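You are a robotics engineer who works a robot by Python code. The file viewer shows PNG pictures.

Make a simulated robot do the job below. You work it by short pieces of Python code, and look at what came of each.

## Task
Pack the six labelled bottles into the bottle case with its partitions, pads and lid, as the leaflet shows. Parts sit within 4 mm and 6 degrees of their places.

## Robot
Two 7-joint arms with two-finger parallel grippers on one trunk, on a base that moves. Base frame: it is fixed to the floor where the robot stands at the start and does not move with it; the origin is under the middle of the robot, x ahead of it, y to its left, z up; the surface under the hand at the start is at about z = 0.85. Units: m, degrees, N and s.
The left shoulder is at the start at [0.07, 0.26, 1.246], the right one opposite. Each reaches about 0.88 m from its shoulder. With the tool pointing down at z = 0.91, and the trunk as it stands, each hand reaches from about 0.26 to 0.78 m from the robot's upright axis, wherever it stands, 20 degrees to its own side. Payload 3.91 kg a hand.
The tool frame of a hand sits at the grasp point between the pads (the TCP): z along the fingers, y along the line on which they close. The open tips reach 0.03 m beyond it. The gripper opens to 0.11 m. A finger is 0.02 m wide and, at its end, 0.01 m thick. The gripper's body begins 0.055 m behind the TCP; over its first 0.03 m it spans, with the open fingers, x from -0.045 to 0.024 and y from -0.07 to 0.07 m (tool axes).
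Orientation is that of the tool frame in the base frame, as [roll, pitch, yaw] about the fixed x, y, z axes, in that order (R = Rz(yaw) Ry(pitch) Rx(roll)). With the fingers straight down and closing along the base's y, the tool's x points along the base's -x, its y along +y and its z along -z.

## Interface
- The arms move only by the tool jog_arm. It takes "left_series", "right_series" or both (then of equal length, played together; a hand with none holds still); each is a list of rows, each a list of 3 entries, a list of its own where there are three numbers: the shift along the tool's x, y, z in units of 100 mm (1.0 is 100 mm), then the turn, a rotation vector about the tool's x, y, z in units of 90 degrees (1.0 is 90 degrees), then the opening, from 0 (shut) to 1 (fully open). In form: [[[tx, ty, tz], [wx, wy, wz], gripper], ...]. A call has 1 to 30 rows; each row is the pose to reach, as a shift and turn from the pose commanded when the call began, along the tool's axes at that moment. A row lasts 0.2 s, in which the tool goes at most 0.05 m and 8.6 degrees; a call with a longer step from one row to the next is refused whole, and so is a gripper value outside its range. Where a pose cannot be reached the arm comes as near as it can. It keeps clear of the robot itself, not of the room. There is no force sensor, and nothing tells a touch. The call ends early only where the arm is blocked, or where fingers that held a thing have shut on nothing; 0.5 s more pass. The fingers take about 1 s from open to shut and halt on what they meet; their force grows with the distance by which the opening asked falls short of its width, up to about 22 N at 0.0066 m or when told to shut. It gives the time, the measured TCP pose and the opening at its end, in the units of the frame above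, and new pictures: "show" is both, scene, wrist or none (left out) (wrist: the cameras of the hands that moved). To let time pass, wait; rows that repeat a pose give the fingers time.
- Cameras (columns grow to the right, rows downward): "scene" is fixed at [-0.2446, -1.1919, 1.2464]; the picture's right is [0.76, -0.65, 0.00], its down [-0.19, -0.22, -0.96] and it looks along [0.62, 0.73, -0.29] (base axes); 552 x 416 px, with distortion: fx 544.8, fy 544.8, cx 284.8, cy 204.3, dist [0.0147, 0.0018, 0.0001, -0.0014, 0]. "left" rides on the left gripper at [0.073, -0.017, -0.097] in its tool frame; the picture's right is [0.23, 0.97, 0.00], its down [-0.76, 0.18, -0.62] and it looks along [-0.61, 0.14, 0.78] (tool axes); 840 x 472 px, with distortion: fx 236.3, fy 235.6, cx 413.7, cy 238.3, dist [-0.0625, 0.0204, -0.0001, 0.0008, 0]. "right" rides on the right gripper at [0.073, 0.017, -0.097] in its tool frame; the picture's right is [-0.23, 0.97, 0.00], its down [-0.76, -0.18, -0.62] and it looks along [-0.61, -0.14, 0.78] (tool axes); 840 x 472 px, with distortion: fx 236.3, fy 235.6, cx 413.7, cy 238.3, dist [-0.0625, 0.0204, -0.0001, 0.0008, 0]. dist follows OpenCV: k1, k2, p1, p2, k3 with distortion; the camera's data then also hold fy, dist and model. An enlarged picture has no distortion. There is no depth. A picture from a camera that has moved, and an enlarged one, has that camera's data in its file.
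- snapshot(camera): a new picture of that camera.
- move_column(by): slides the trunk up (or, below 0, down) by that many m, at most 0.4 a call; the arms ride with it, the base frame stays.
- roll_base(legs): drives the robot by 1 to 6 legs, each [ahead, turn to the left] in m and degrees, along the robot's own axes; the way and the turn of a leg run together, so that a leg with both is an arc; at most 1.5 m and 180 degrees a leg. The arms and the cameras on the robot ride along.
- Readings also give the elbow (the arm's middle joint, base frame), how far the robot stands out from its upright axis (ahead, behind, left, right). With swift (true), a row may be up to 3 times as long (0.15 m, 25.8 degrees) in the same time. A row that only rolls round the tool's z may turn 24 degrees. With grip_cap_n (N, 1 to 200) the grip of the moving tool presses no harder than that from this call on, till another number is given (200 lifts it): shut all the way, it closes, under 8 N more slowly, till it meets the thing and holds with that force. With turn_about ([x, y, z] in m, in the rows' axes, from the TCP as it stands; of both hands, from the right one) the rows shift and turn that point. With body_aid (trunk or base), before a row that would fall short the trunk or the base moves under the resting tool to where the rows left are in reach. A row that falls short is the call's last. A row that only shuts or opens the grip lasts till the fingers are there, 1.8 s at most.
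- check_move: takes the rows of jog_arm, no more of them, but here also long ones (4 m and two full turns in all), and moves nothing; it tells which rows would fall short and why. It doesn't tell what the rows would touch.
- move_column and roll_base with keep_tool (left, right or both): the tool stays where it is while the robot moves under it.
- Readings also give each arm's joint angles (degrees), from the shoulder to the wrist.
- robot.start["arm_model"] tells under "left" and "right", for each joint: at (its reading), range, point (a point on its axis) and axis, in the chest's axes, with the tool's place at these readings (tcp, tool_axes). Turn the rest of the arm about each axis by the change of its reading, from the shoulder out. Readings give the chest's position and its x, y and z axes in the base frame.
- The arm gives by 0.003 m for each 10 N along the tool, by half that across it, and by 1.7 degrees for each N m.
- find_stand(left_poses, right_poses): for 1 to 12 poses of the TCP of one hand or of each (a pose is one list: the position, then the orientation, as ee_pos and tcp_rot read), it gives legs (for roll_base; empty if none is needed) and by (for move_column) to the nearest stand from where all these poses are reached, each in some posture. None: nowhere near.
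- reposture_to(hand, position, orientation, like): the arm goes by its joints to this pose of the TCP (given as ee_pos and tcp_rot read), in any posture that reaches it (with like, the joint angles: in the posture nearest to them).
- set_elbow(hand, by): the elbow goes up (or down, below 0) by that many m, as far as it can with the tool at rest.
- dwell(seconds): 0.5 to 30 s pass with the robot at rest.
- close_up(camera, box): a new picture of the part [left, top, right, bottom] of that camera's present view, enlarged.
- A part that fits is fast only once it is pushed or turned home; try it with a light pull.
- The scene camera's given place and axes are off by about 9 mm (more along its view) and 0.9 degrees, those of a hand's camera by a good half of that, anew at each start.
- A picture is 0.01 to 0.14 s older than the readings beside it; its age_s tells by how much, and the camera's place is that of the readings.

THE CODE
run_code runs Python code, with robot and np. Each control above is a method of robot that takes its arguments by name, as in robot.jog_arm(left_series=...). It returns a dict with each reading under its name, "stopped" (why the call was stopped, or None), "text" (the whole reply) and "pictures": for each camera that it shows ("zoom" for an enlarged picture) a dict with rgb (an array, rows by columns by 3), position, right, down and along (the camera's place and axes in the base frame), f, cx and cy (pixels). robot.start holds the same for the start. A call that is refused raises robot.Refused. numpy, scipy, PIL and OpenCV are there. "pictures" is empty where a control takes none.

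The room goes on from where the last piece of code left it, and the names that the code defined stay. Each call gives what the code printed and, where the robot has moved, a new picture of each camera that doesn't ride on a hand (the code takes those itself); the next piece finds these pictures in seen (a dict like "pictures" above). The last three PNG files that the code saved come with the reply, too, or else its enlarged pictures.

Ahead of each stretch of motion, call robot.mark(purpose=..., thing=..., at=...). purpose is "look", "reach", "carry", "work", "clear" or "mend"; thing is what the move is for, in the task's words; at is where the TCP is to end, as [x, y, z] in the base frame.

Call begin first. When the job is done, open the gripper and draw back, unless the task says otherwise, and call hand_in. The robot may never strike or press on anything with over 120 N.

Request:
begin()

```text
The code runs in /workdir/runs/start0.
t: 0.0
left_ee_pos: [0.4577, -0.0145, 1.2393]
left_tcp_rot: [179.9, 0.1, 180.0]
left_gripper_width: 0.1099
left_joint angles: [141.2, -3.8, -114.4, 91.3, -59.6, 50.4, -172.2]
left_elbow: [0.3134, 0.207, 1.5296]
right_ee_pos: [0.4283, -0.4944, 1.1535]
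right_tcp_rot: [180.0, 0.0, 180.0]
right_gripper_width: 0.1099
right_joint angles: [-21.2, 130.7, 16.8, 109.0, -67.0, 31.9, 129.4]
right_elbow: [0.1903, -0.5388, 1.4713]
trunk travel left (down, up): [-0.756, 0.184]
robot x, y, heading: [-0.0002, 0.0005, 0.2]
stands out: [0.505, 0.284, 0.323, 0.624]
chest position: [0.0001, -0.0007, 1.2454]
chest axes: [[1.0, 0.0, -0.0001], [0.0, 1.0, 0.0002], [0.0001, -0.0002, 1.0]]
at 0 s; pictures: scene
```

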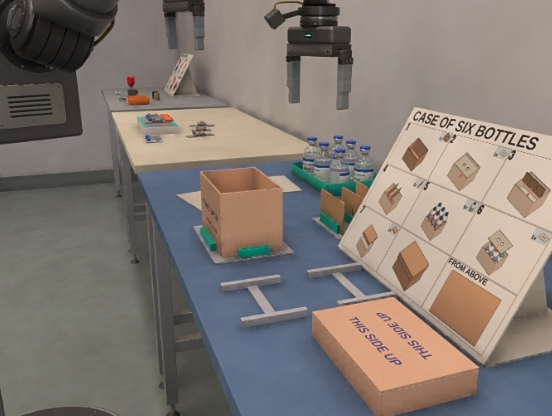

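```python
from PIL import Image
import json
def save(p,name,scale=1):
    im=Image.fromarray(p['rgb'])
    if scale!=1: im=im.resize((int(im.width*scale),int(im.height*scale)),Image.LANCZOS)
    im.save(name)
r=robot.close_up(camera='scene',box=[335,95,552,375])
print(r['text']); print(r['pictures']['zoom']['rgb'].shape, {k:v for k,v in r['pictures']['zoom'].items() if k!='rgb'})
save(r['pictures']['zoom'],'a.png')
L0=robot.snapshot(camera='left')['pictures']['left']; R0=robot.snapshot(camera='right')['pictures']['right']
save(L0,'l.png');save(R0,'r.png')
print({k:v for k,v in L0.items() if k!='rgb'})
print(robot.start.keys()); print(robot.start['arm_model'])
```

```text
1.49 times; it has an f, cx and cy of its own
(417, 552, 3) {'position': array([-0.2446, -1.1919,  1.2464]), 'right': array([ 0.7598, -0.6501,  0.    ]), 'down': array([-0.1894, -0.2214, -0.9566]), 'along': array([ 0.6219,  0.7268, -0.2914]), 'f': 812.5, 'cx': 127.1, 'cy': 162.9, 'age_s': 0.047}
{'position': array([ 0.3841, -0.0318,  1.3374]), 'right': array([-0.2284,  0.9736,  0.001 ]), 'down': array([0.7623, 0.1782, 0.6222]), 'along': array([ 0.6056,  0.1428, -0.7829]), 'f': 236.3, 'cx': 413.7, 'cy': 238.3, 'fy': 235.6, 'dist': array([-0.0625,  0.0204, -0.0001,  0.0008,  0.    ]), 'model': 'radial', 'age_s': 0.046}
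dict_keys(['stopped', 'text', 't', 'left_ee_pos', 'left_tcp_rot', 'left_gripper_width', 'left_joint angles', 'left_elbow', 'right_ee_pos', 'right_tcp_rot', 'right_gripper_width', 'right_joint angles', 'right_elbow', 'trunk travel left (down, up)', 'robot x, y, heading', 'stands out', 'chest position', 'chest axes', 'pictures', 'arm_model'])
{'left': {'at': [141.17, -3.83, -114.39, 91.26, -59.57, 50.41, -172.19], 'range': [[-66.0, 170.0], [-23.0, 147.0], [-147.0, 147.0], [2.0, 144.0], [-84.0, 84.0], [-115.0, 115.0], [-172.0, 172.0]], 'point': [[0.0698, 0.1881, 0.0], [0.0698, 0.2604, 0.0], [0.1408, 0.2529, 0.0883], [0.3153, 0.2071, 0.2847], [0.3975, -0.0061, 0.2336], [0.4567, -0.0142, 0.1842], [0.4567, -0.0142, 0.1292]], 'axis': [[0.0, -1.0, 0.0002], [-0.7791, 0.0001, 0.627], [-0.6256, 0.0666, -0.7773], [0.7268, 0.4119, -0.5496], [-0.6317, 0.0865, -0.7704], [0.1356, 0.9908, 0.0002], [0.0002, -0.0002, 1.0]], 'slides': [False, False, False, False, False, False, False], 'tcp': [0.4567, -0.0142, -0.0058], 'tool_axes': [[-1.0, -0.0004, 0.0002], [-0.0004, 1.0, 0.0002], [-0.0002, 0.0002, -1.0]]}, 'right': {'at': [-21.2, 130.68, 16.78, 109.0, -66.96, 31.86, 129.43], 'range': [[-66.0, 170.0], [-23.0, 147.0], [-147.0, 147.0], [2.0, 144.0], [-84.0, 84.0], [-115.0, 115.0], [-172.0, 172.0]], 'point': [[0.0698, -0.1875, 0.0001], [0.0698, -0.2599, 0.0001], [0.0966, -0.3459, 0.0692], [0.1891, -0.5409, 0.2258], [0.4013, -0.4627, 0.1651], [0.4273, -0.4944, 0.0992], [0.4273, -0.4944, 0.0442]], 'axis': [[0.0, -1.0, 0.0002], [-0.9324, 0.0001, 0.3615], [0.2357, -0.7582, 0.6079], [-0.0066, 0.6243, 0.7812], [0.5392, -0.6557, 0.5285], [0.7724, 0.6351, 0.0], [0.0005, -0.0007, -1.0]], 'slides': [False, False, False, False, False, False, False], 'tcp': [0.4274, -0.4945, -0.0908], 'tool_axes': [[-1.0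, 0.0, -0.0005], [0.0, 1.0, -0.0007], [0.0005, -0.0007, -1.0]]}}
at 0 s; pictures: a.png, l.png, r.png
```

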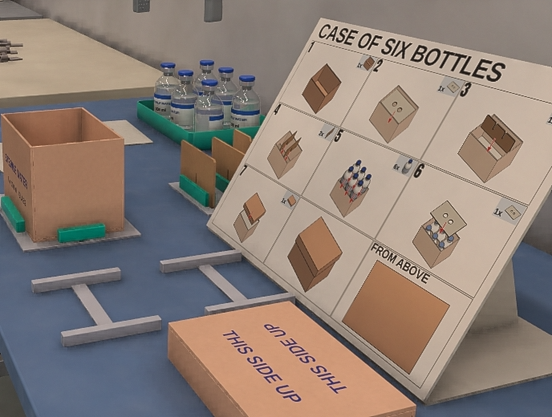

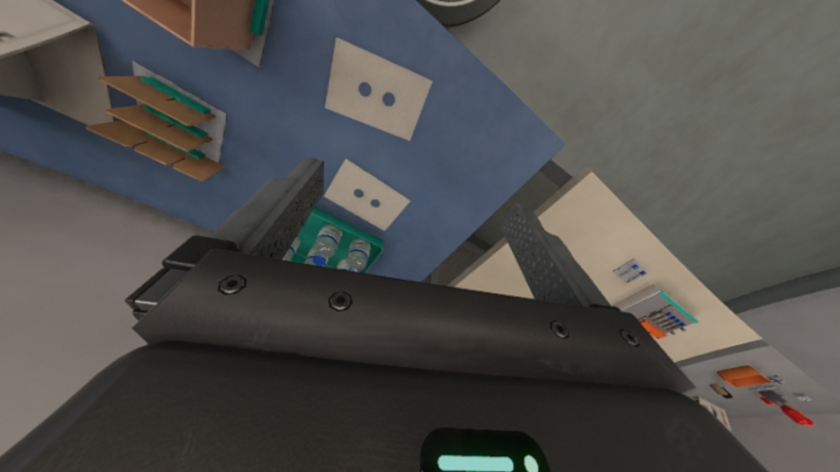

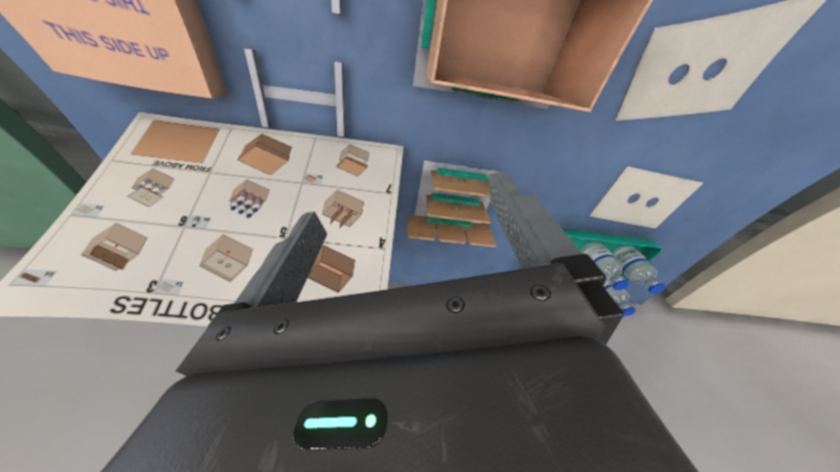

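```python
def zoom(cam,box,name=None,scale=1):
    r=robot.close_up(camera=cam,box=box)
    p=r['pictures']['zoom']
    if name: save(p,name,scale)
    return p
zoom('scene',[395,120,490,195],'a.png',2)
zoom('scene',[470,140,552,222],'b.png',2)
zoom('scene',[365,170,460,245],'c.png',2)
```

```text
at 0 s; pictures: a.png, b.png, c.png
```

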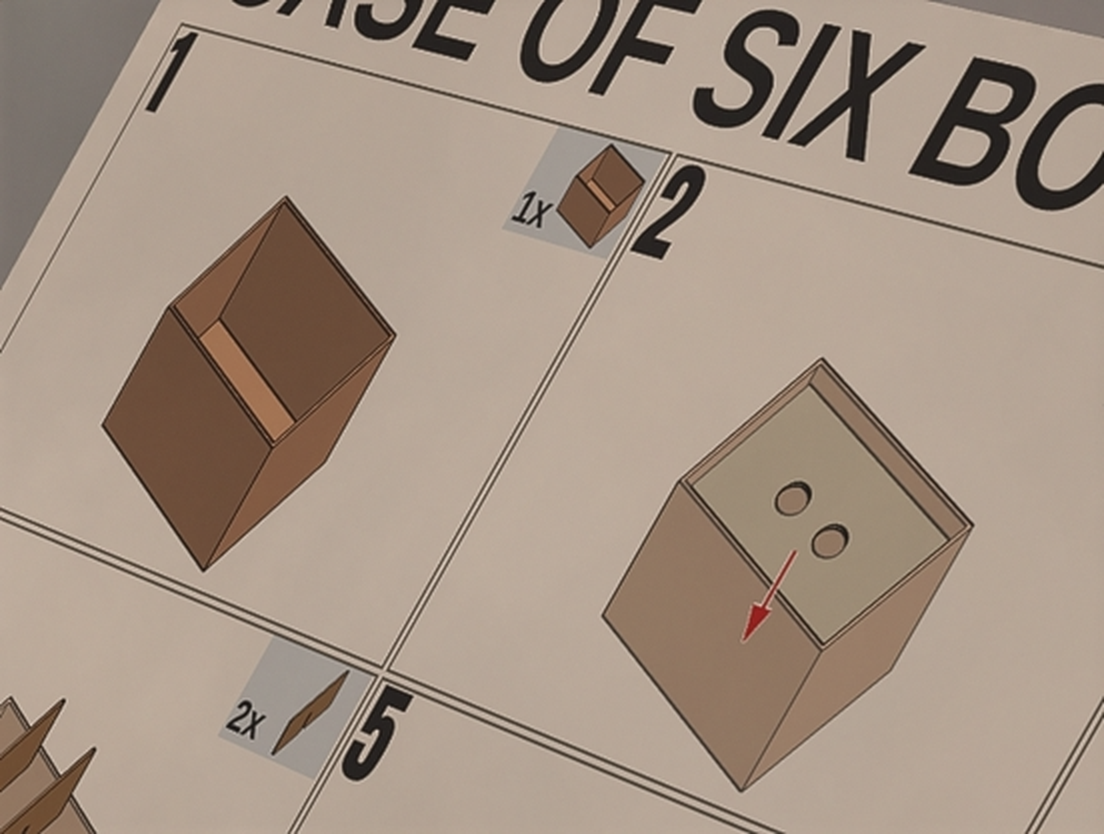

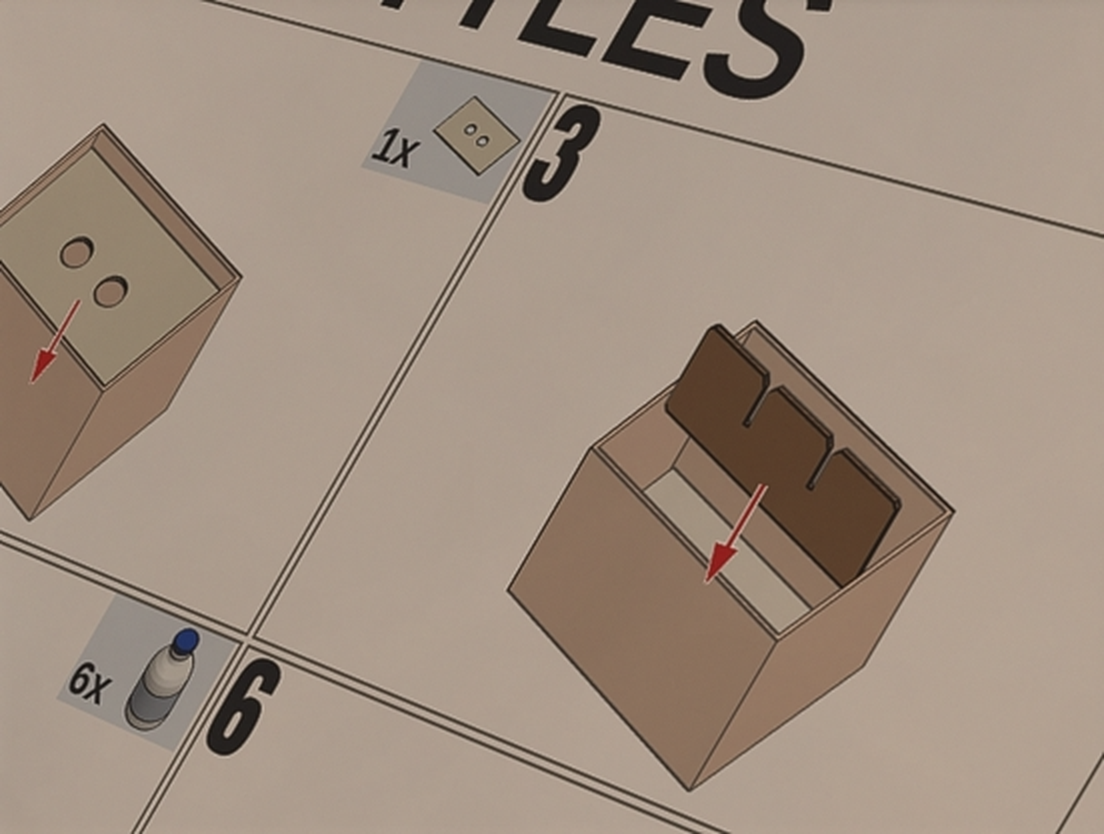

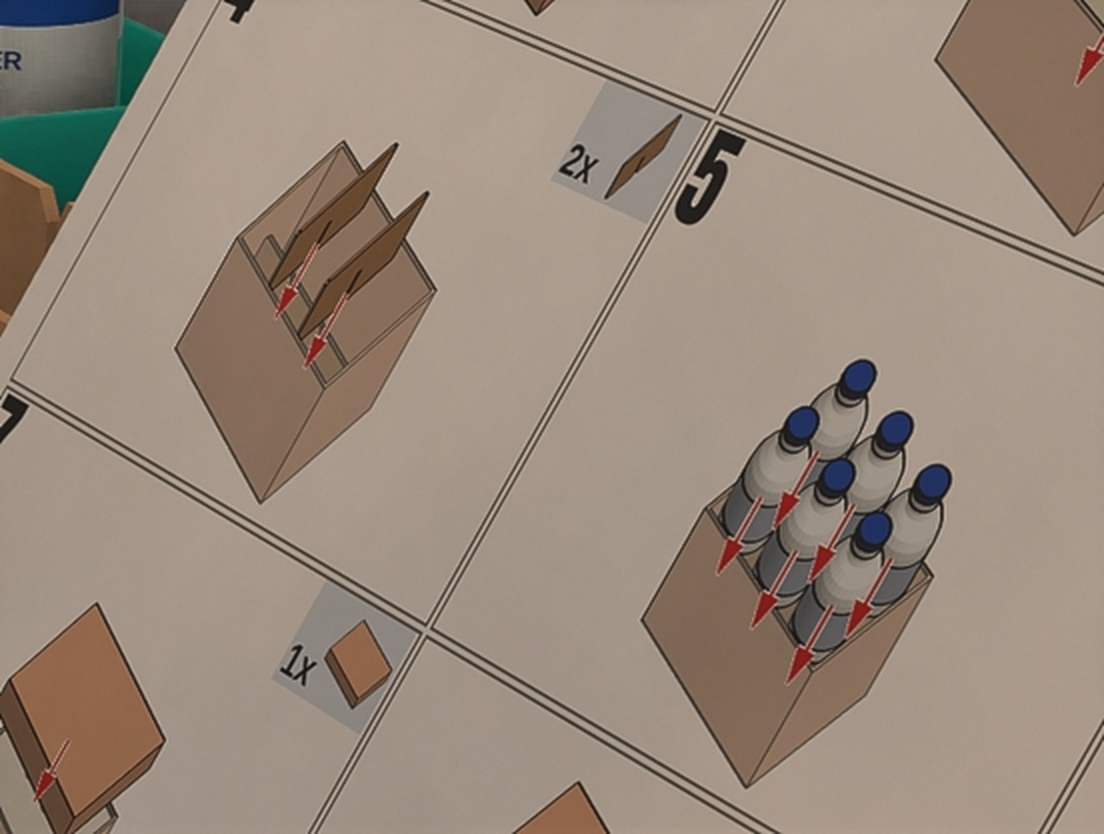

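```python
zoom('scene',[455,205,552,285],'a.png',2)
zoom('scene',[340,205,450,295],'b.png',2)
zoom('scene',[285,120,395,250],'c.png',2)
```

```text
at 0 s; pictures: a.png, b.png, c.png
```

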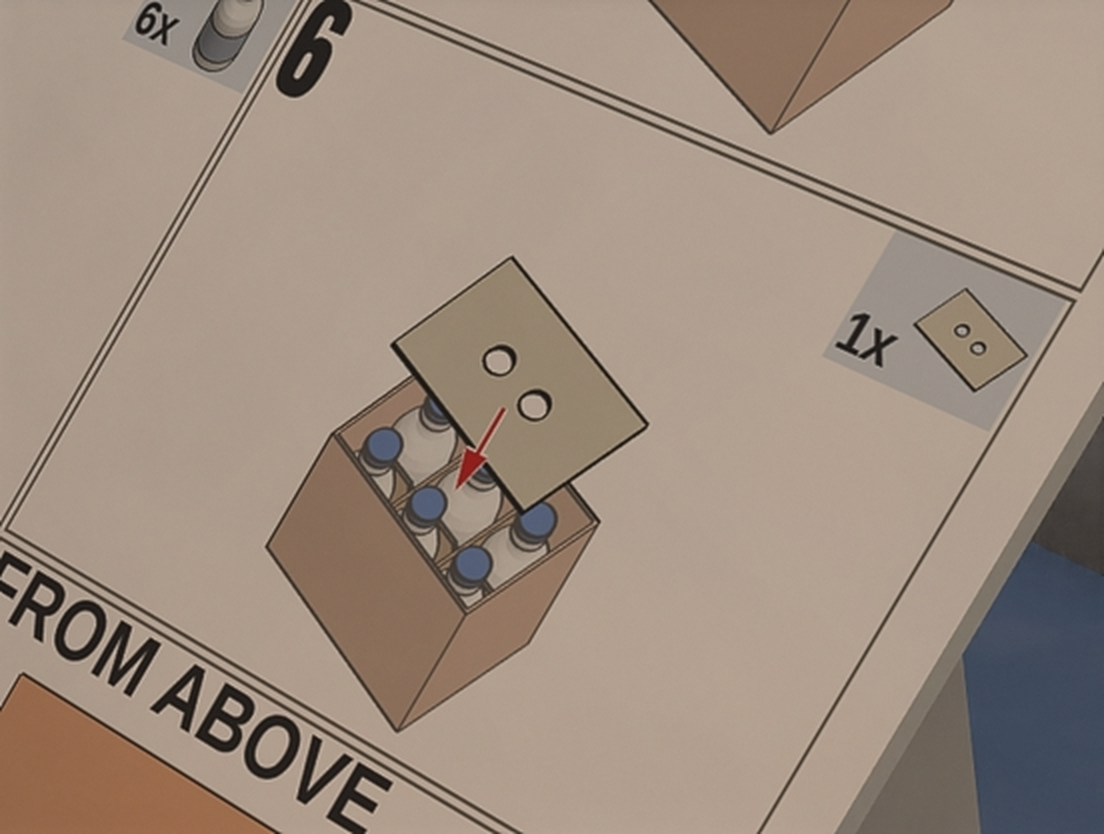

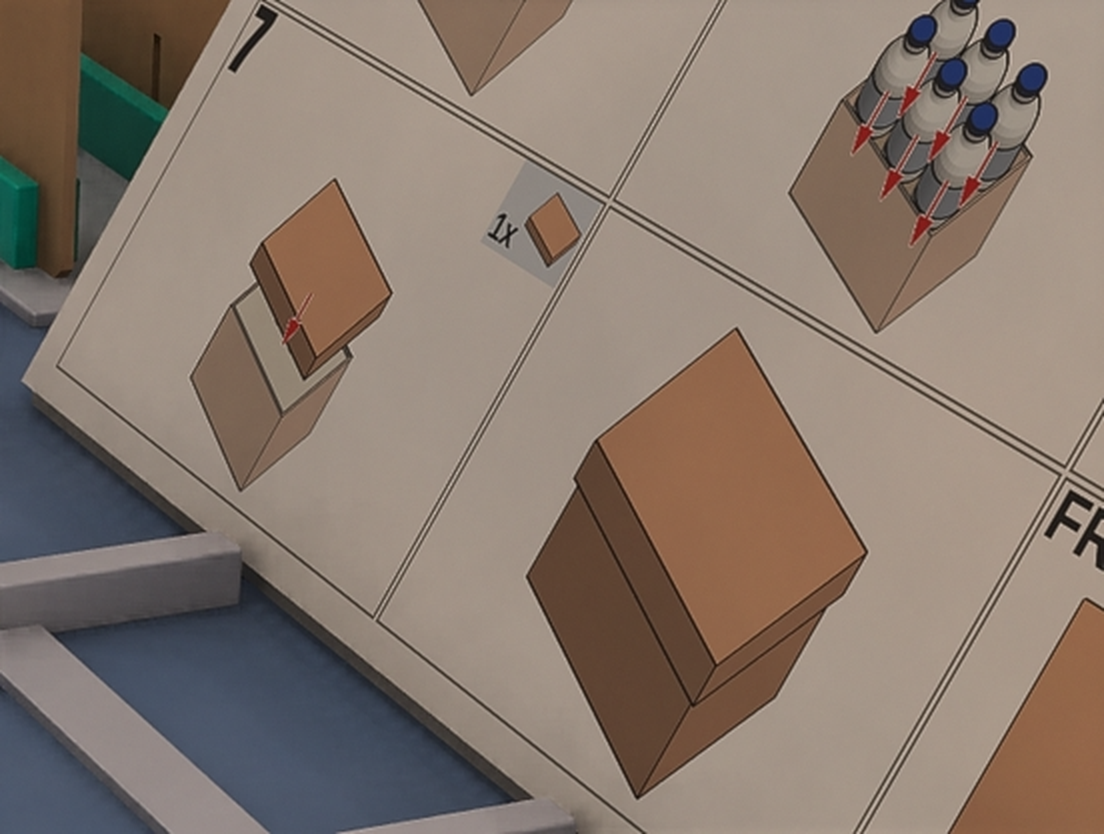

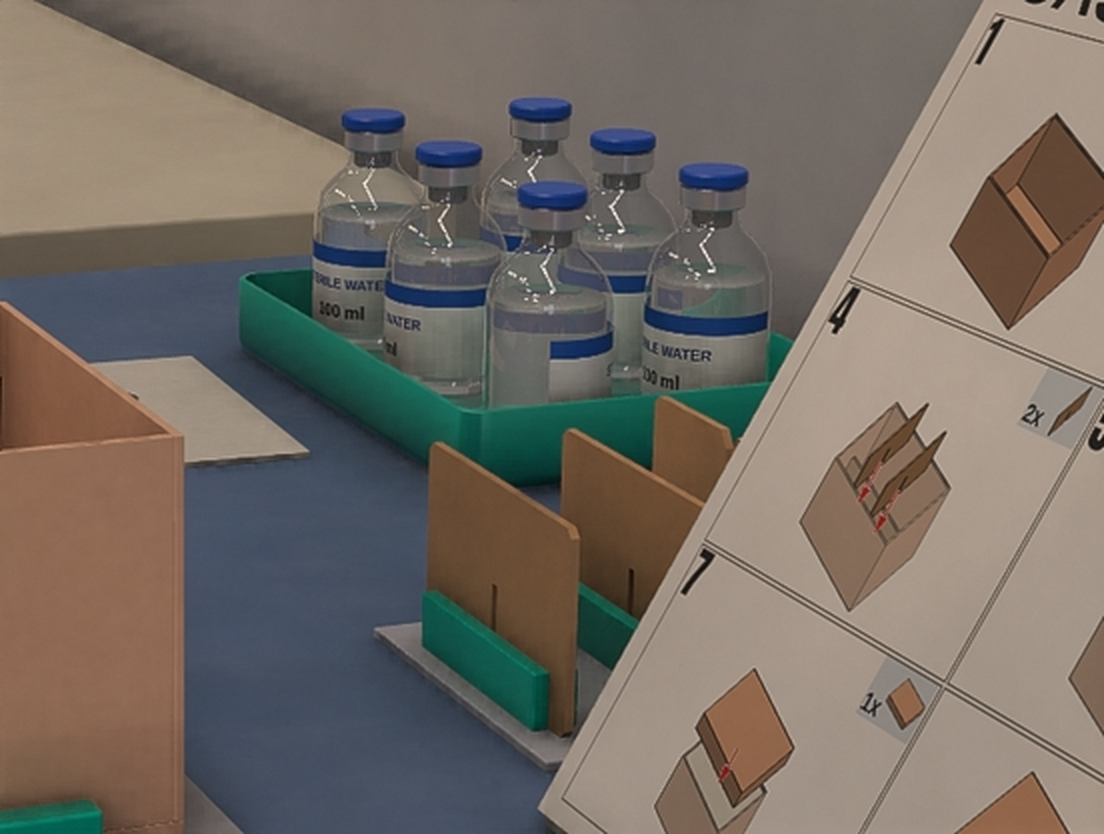

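```python
zoom('scene',[165,150,325,280],'a.png',2)
zoom('scene',[295,275,495,416],'b.png',2)
zoom('scene',[200,245,400,345],'c.png',2)
```

```text
at 0 s; pictures: a.png, b.png, c.png
```

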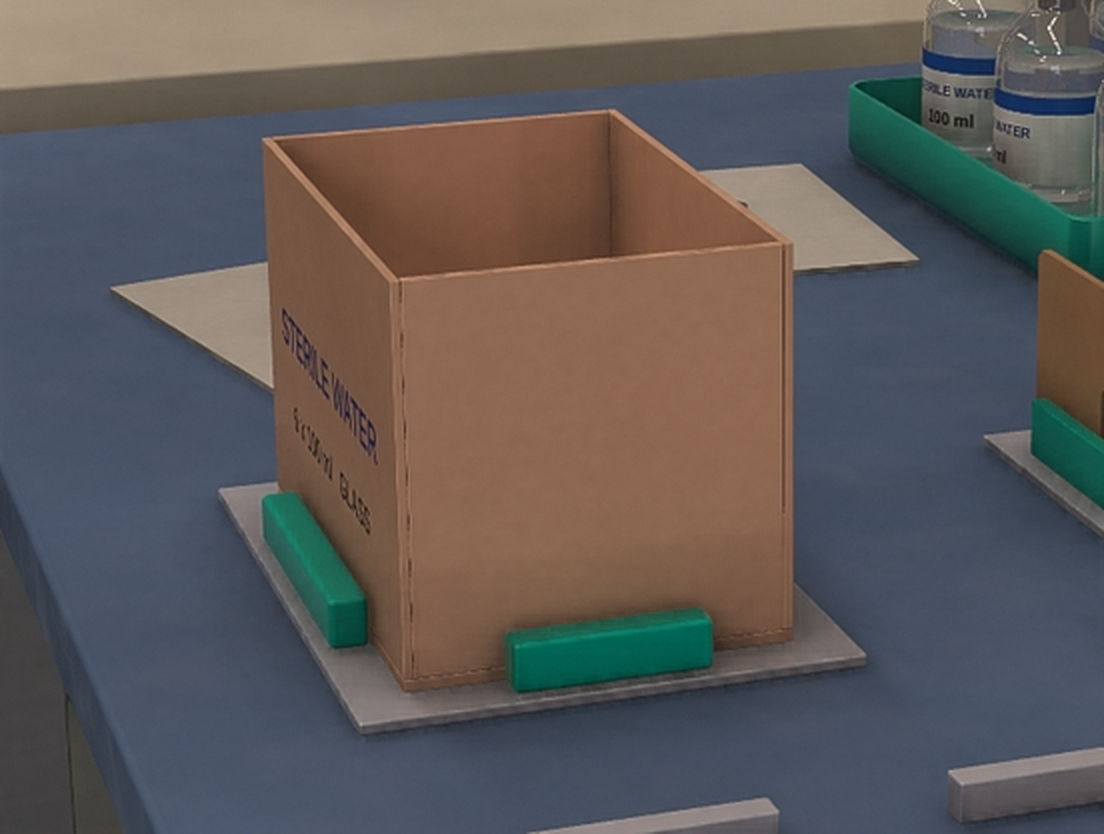

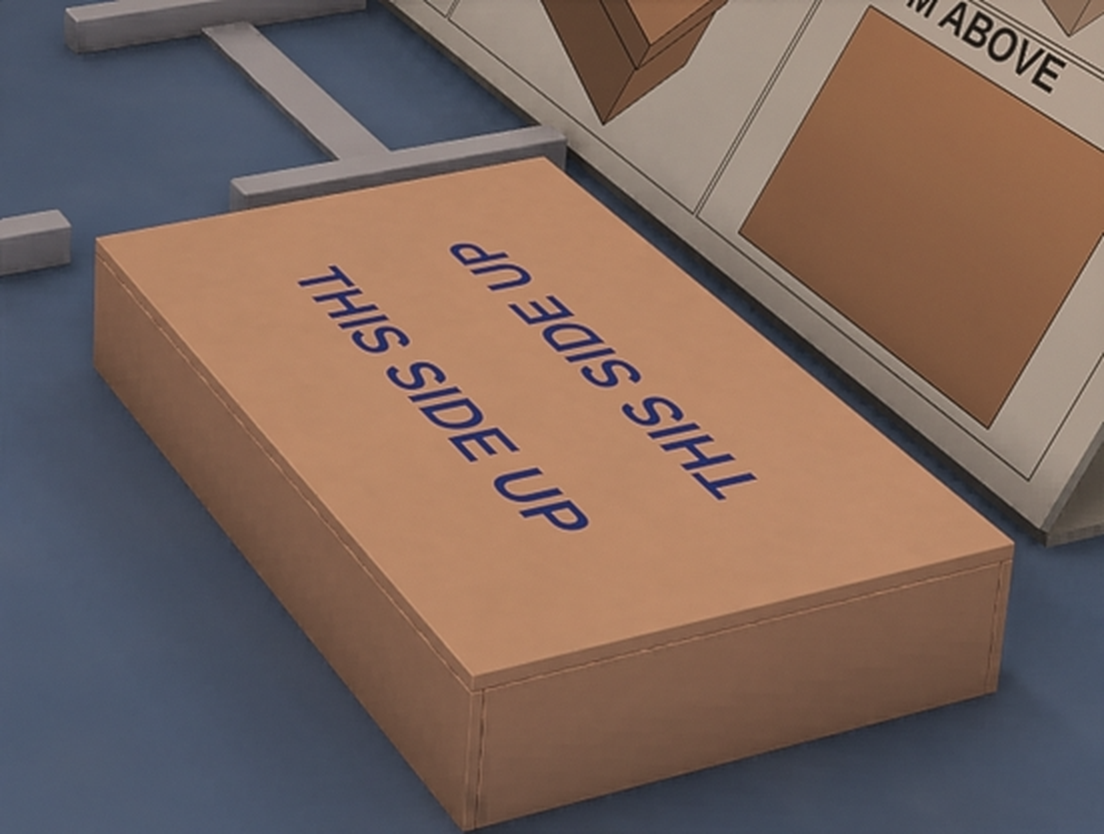

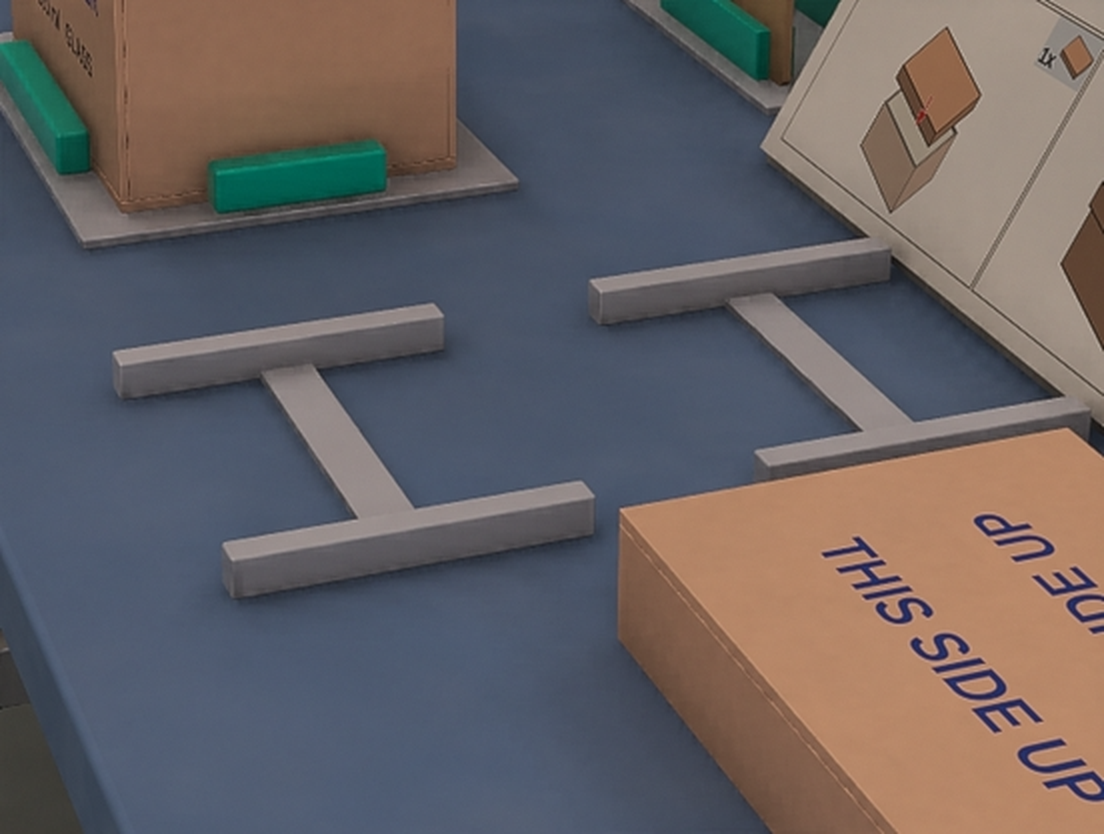

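```python
p=zoom('right',[380,0,720,190],'a.png',1.5); print(p['rgb'].shape,{k:v for k,v in p.items() if k!='rgb'})
zoom('right',[0,0,360,200],'b.png',1.5)
zoom('left',[60,0,460,290],'c.png',1.5)
```

```text
(475, 840, 3) {'position': array([ 0.3556, -0.4763,  1.2515]), 'right': array([2.264e-01, 9.740e-01, 6.000e-04]), 'down': array([ 0.7619, -0.1775,  0.6229]), 'along': array([ 0.6069, -0.1407, -0.7823]), 'f': 555.1, 'cx': 86.1, 'cy': 588.6, 'age_s': 0.022}
at 0 s; pictures: a.png, b.png, c.png
```

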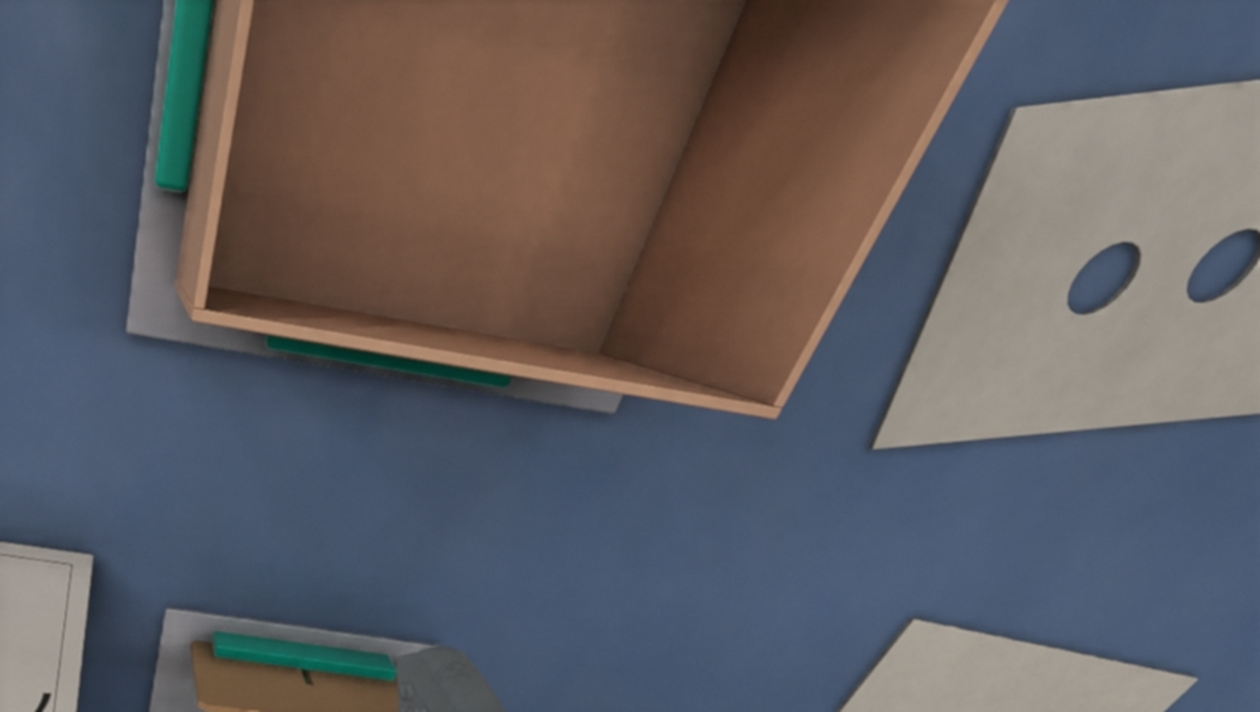

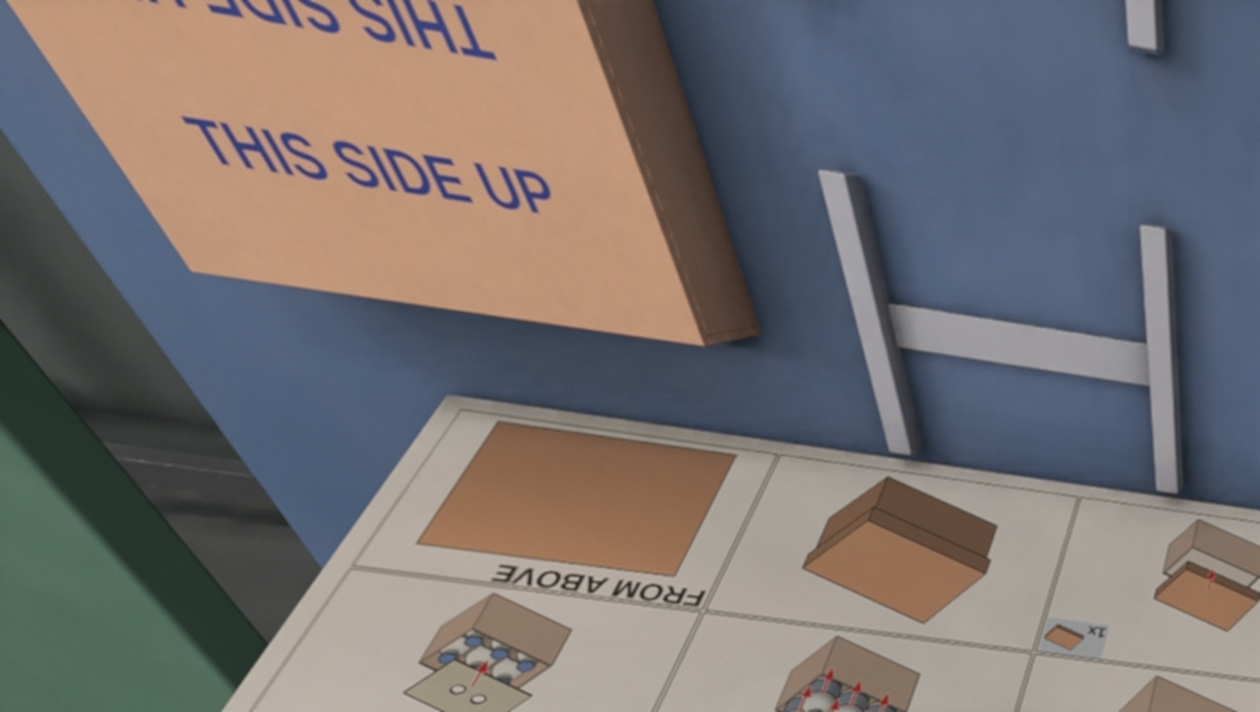

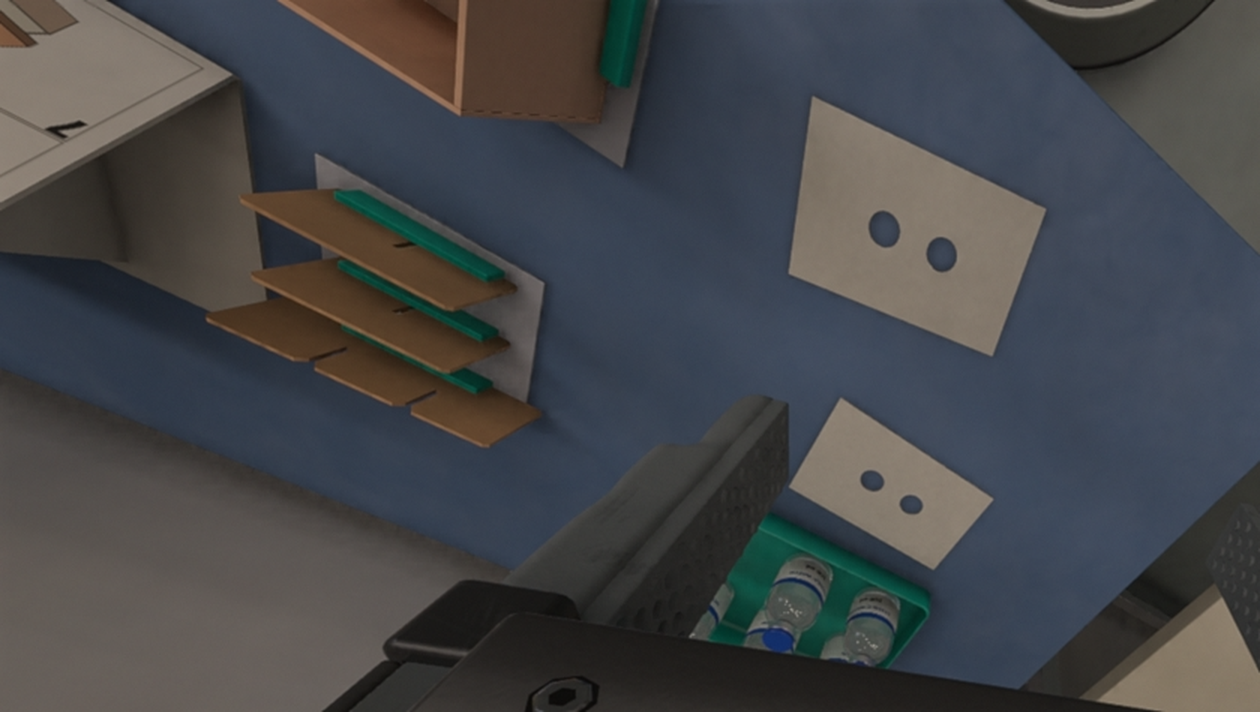

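```python
import cv2
from scipy.spatial.transform import Rotation as Rot
np.set_printoptions(precision=4,suppress=True,linewidth=160)
def camR(p):
    M=np.array([p['right'],p['down'],p['along']]).T
    u,s,vt=np.linalg.svd(M); return u@vt
def Kd(p):
    K=np.array([[p['f'],0,p['cx']],[0,p.get('fy',p['f']),p['cy']],[0,0,1.]])
    return K,np.array(p.get('dist',np.zeros(5)),float)
def rayc(p,uv):
    K,d=Kd(p)
    x=cv2.undistortPointsIter(np.array(uv,float).reshape(-1,1,2),K,d,None,None,(3,100,1e-10)).reshape(-1,2)
    return np.c_[x,np.ones(len(x))]
def ray(p,uv):
    v=rayc(p,uv)@camR(p).T
    return v/np.linalg.norm(v,axis=1)[:,None]
def onz(p,uv,z):
    v=ray(p,uv); o=np.array(p['position']); t=(z-o[2])/v[:,2]
    return o+v*t[:,None]
def proj(p,X):
    K,d=Kd(p); Xc=(np.array(X,float).reshape(-1,3)-p['position'])@camR(p)
    x=Xc[:,:2]/Xc[:,2:]; r2=(x**2).sum(1)
    k=1+d[0]*r2+d[1]*r2**2
    xd=x[:,0]*k+2*d[2]*x[:,0]*x[:,1]+d[3]*(r2+2*x[:,0]**2)
    yd=x[:,1]*k+2*d[3]*x[:,0]*x[:,1]+d[2]*(r2+2*x[:,1]**2)
    uv=np.c_[xd*K[0,0]+K[0,2],yd*K[1,1]+K[1,2]]
    uv[Xc[:,2]<=0.005]=-1e4
    return uv
def tri(obs):
    A=np.zeros((3,3));b=np.zeros(3);L=[]
    for p,uv in obs:
        v=ray(p,uv)[0];o=np.array(p['position']);P=np.eye(3)-np.outer(v,v);A+=P;b+=P@o;L.append((P,o))
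    X=np.linalg.solve(A,b)
    return X,[round(float(np.linalg.norm(P@(X-o))),4) for P,o in L]
def scaled(p,s):
    q=dict(p); h,w=p['rgb'].shape[:2]
    q['rgb']=cv2.resize(p['rgb'],None,fx=s,fy=s,interpolation=cv2.INTER_CUBIC)
    q['f']=p['f']*s; q['fy']=p.get('fy',p['f'])*s; q['cx']=(p['cx']+.5)*s-.5; q['cy']=(p['cy']+.5)*s-.5
    return q
def zoom(cam,box,name=None,scale=1):
    p=robot.close_up(camera=cam,box=[int(round(b)) for b in box])['pictures']['zoom']
    if scale!=1: p=scaled(p,scale)
    if name: save(p,name)
    return p
def ortho(p,xr,yr,z,res=0.001,grid=0.05,name=None):
    xs=np.arange(xr[1],xr[0],-res); ys=np.arange(yr[1],yr[0],-res)
    X,Y=np.meshgrid(xs,ys,indexing='ij')
    uv=proj(p,np.c_[X.ravel(),Y.ravel(),np.full(X.size,z)]).astype(np.float32).reshape(len(xs),len(ys),2)
    im=cv2.remap(p['rgb'],uv[...,0],uv[...,1],cv2.INTER_CUBIC)
    if grid:
        for x in np.arange(np.ceil(xr[0]/grid)*grid,xr[1],grid):
            r=int(round((xr[1]-x)/res)); cv2.line(im,(0,r),(12,r),(255,255,0),1); cv2.putText(im,'%.2f'%x,(14,r+4),0,0.4,(255,255,0),1)
            for y in np.arange(np.ceil(yr[0]/grid)*grid,yr[1],grid):
                c=int(round((yr[1]-y)/res)); cv2.circle(im,(c,r),1,(255,255,0),-1)
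        for y in np.arange(np.ceil(yr[0]/grid)*grid,yr[1],grid):
            c=int(round((yr[1]-y)/res)); cv2.putText(im,'%.2f'%y,(c-18,12),0,0.35,(255,255,0),1)
    if name: Image.fromarray(im).save(name)
    return im
S0=robot.snapshot(camera='scene')['pictures']['scene']
ortho(S0,(0,0.95),(-1.0,0.4),0.85,0.00125,name='a.png')
ortho(L0,(0,0.95),(-1.0,0.4),0.85,0.00125,name='b.png')
ortho(R0,(0,0.95),(-1.0,0.4),0.85,0.00125,name='c.png');
```

```text
at 0 s; pictures: a.png, b.png, c.png
```

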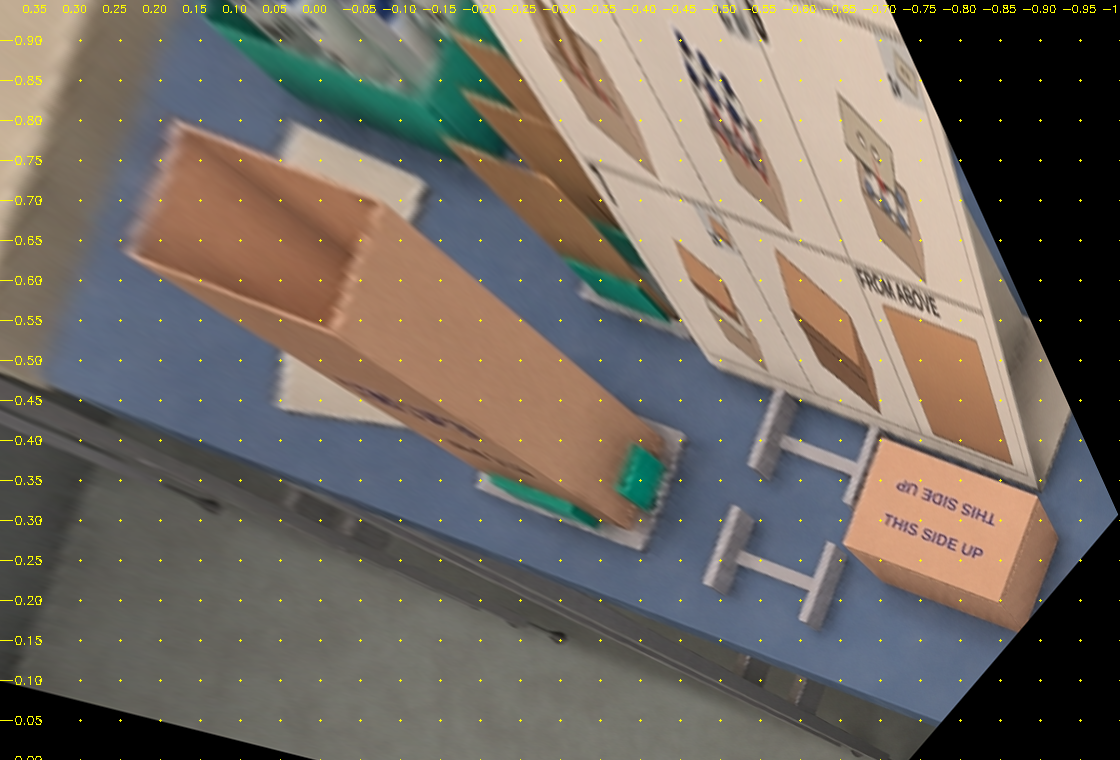

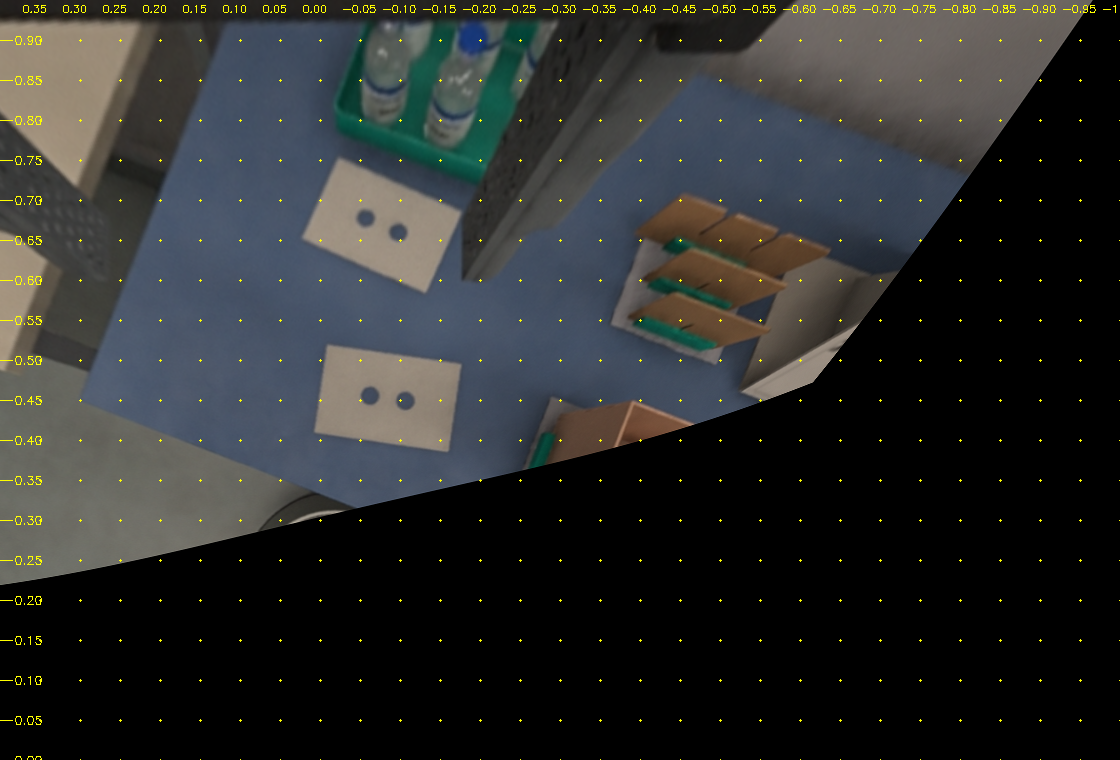

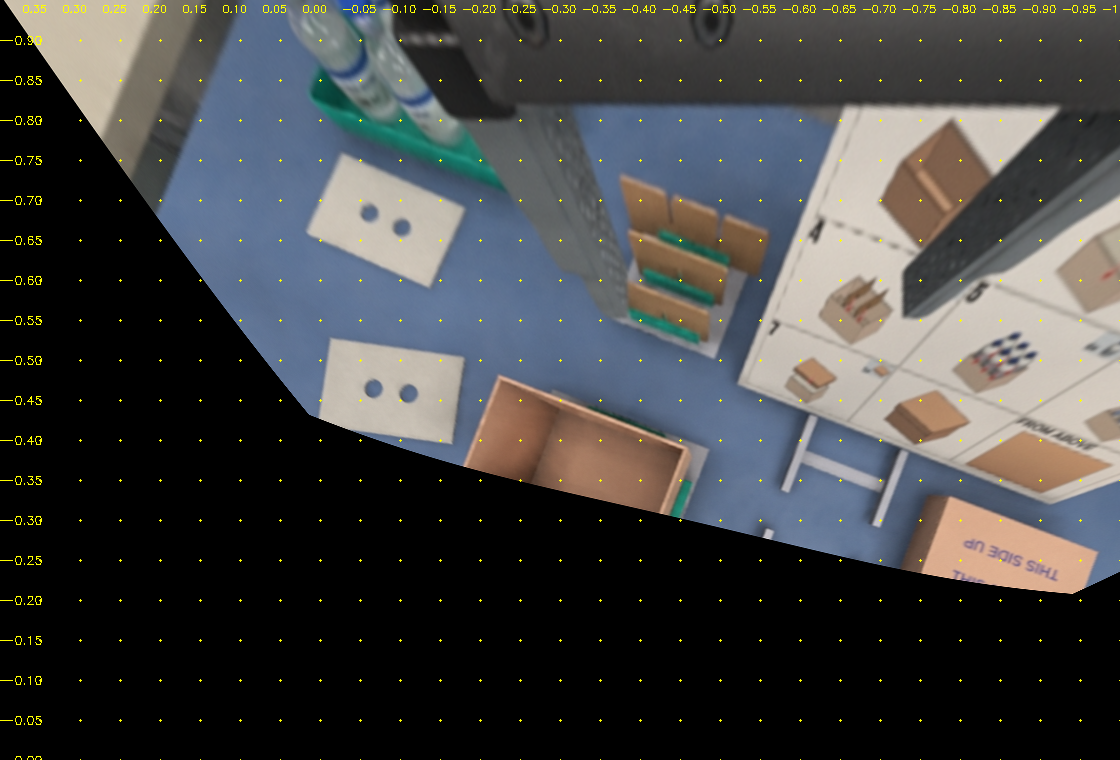

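```python
Zs1=zoom('scene',[0,180,300,416],'a.png',2)
Zs2=zoom('scene',[230,0,390,120],'b.png',2)
Zl_p1=zoom('left',[310,25,450,150],'c.png',1.5)
print(Zl_p1['rgb'].shape)
```

```text
(712, 1260, 3)
at 0 s; pictures: a.png, b.png, c.png
```

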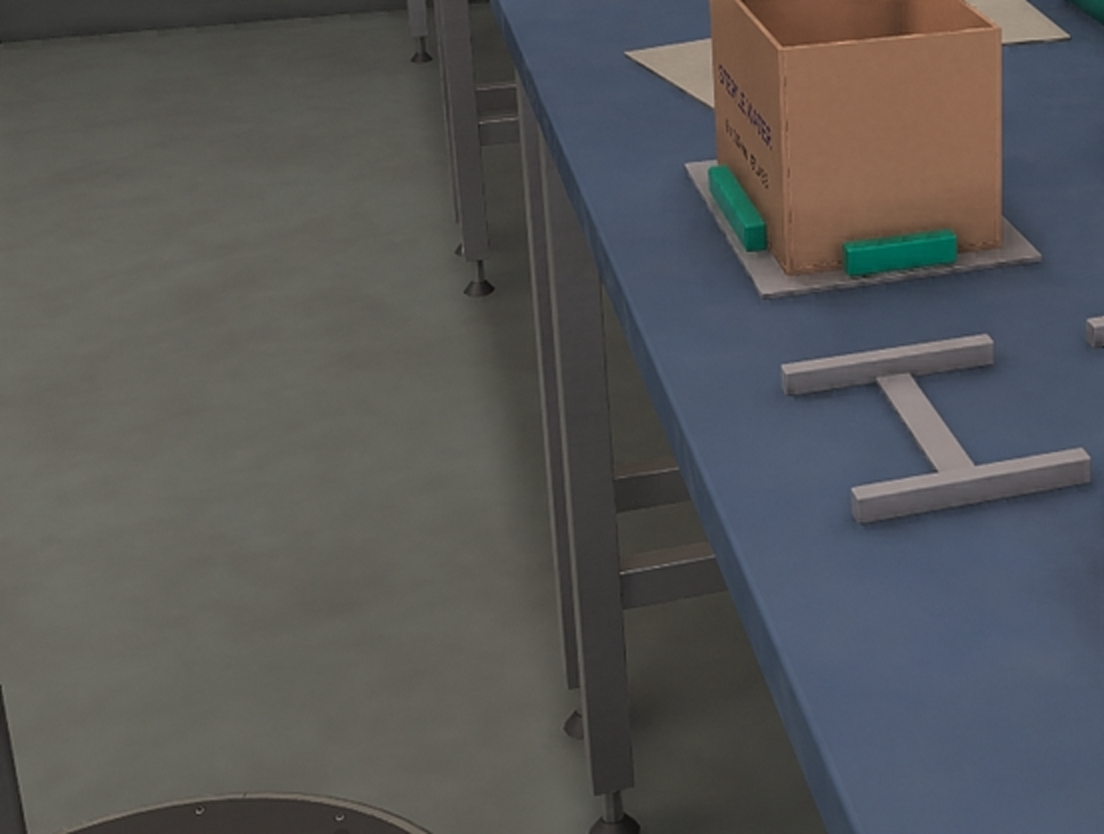

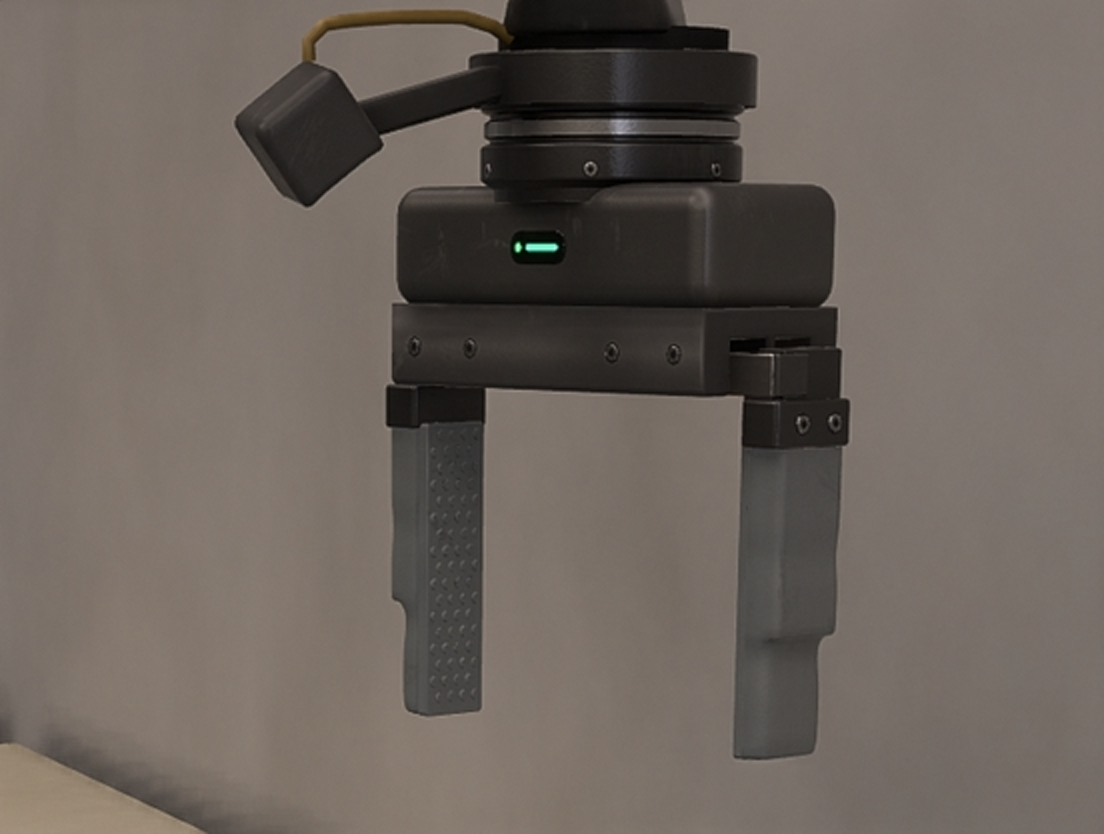

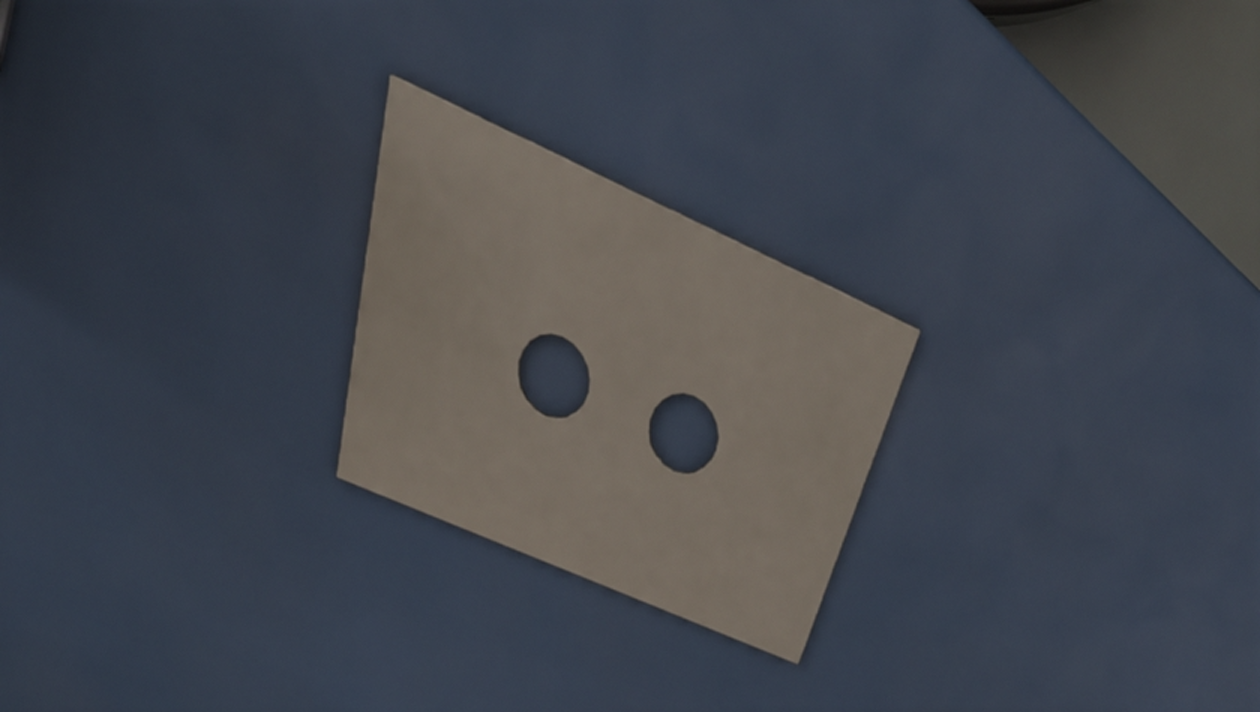

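```python
Z={}
Z['l_tipA']=zoom('left',[240,130,380,209],'a.png',1.5)
Z['l_tipB']=zoom('left',[450,180,590,259],'b.png',1.5)
Z['l_p2']=zoom('left',[300,150,440,240],'c.png',1.5)
Z['l_p1']=Zl_p1
for k in Z: print(k,Z[k]['position'],Z[k]['along'],Z[k]['f'],Z[k]['cx'],Z[k]['cy'])
r=robot.snapshot(camera='left'); print(r.keys()); print(r['text'])
```

```text
l_tipA [ 0.3841 -0.0318  1.3374] [ 0.6056  0.1428 -0.7829] 2013.1499999999999 1544.5 962.9499999999999
l_tipB [ 0.3841 -0.0318  1.3374] [ 0.6056  0.1428 -0.7829] 2047.1999999999998 -314.6 524.6500000000001
l_p2 [ 0.3841 -0.0318  1.3374] [ 0.6056  0.1428 -0.7829] 1822.0500000000002 976.3000000000001 698.2
l_p1 [ 0.3841 -0.0318  1.3374] [ 0.6056  0.1428 -0.7829] 1249.9499999999998 818.1999999999999 1185.1
dict_keys(['stopped', 'text', 'taken', 'pictures'])
taken
at 0 s; pictures: a.png, b.png, c.png
```

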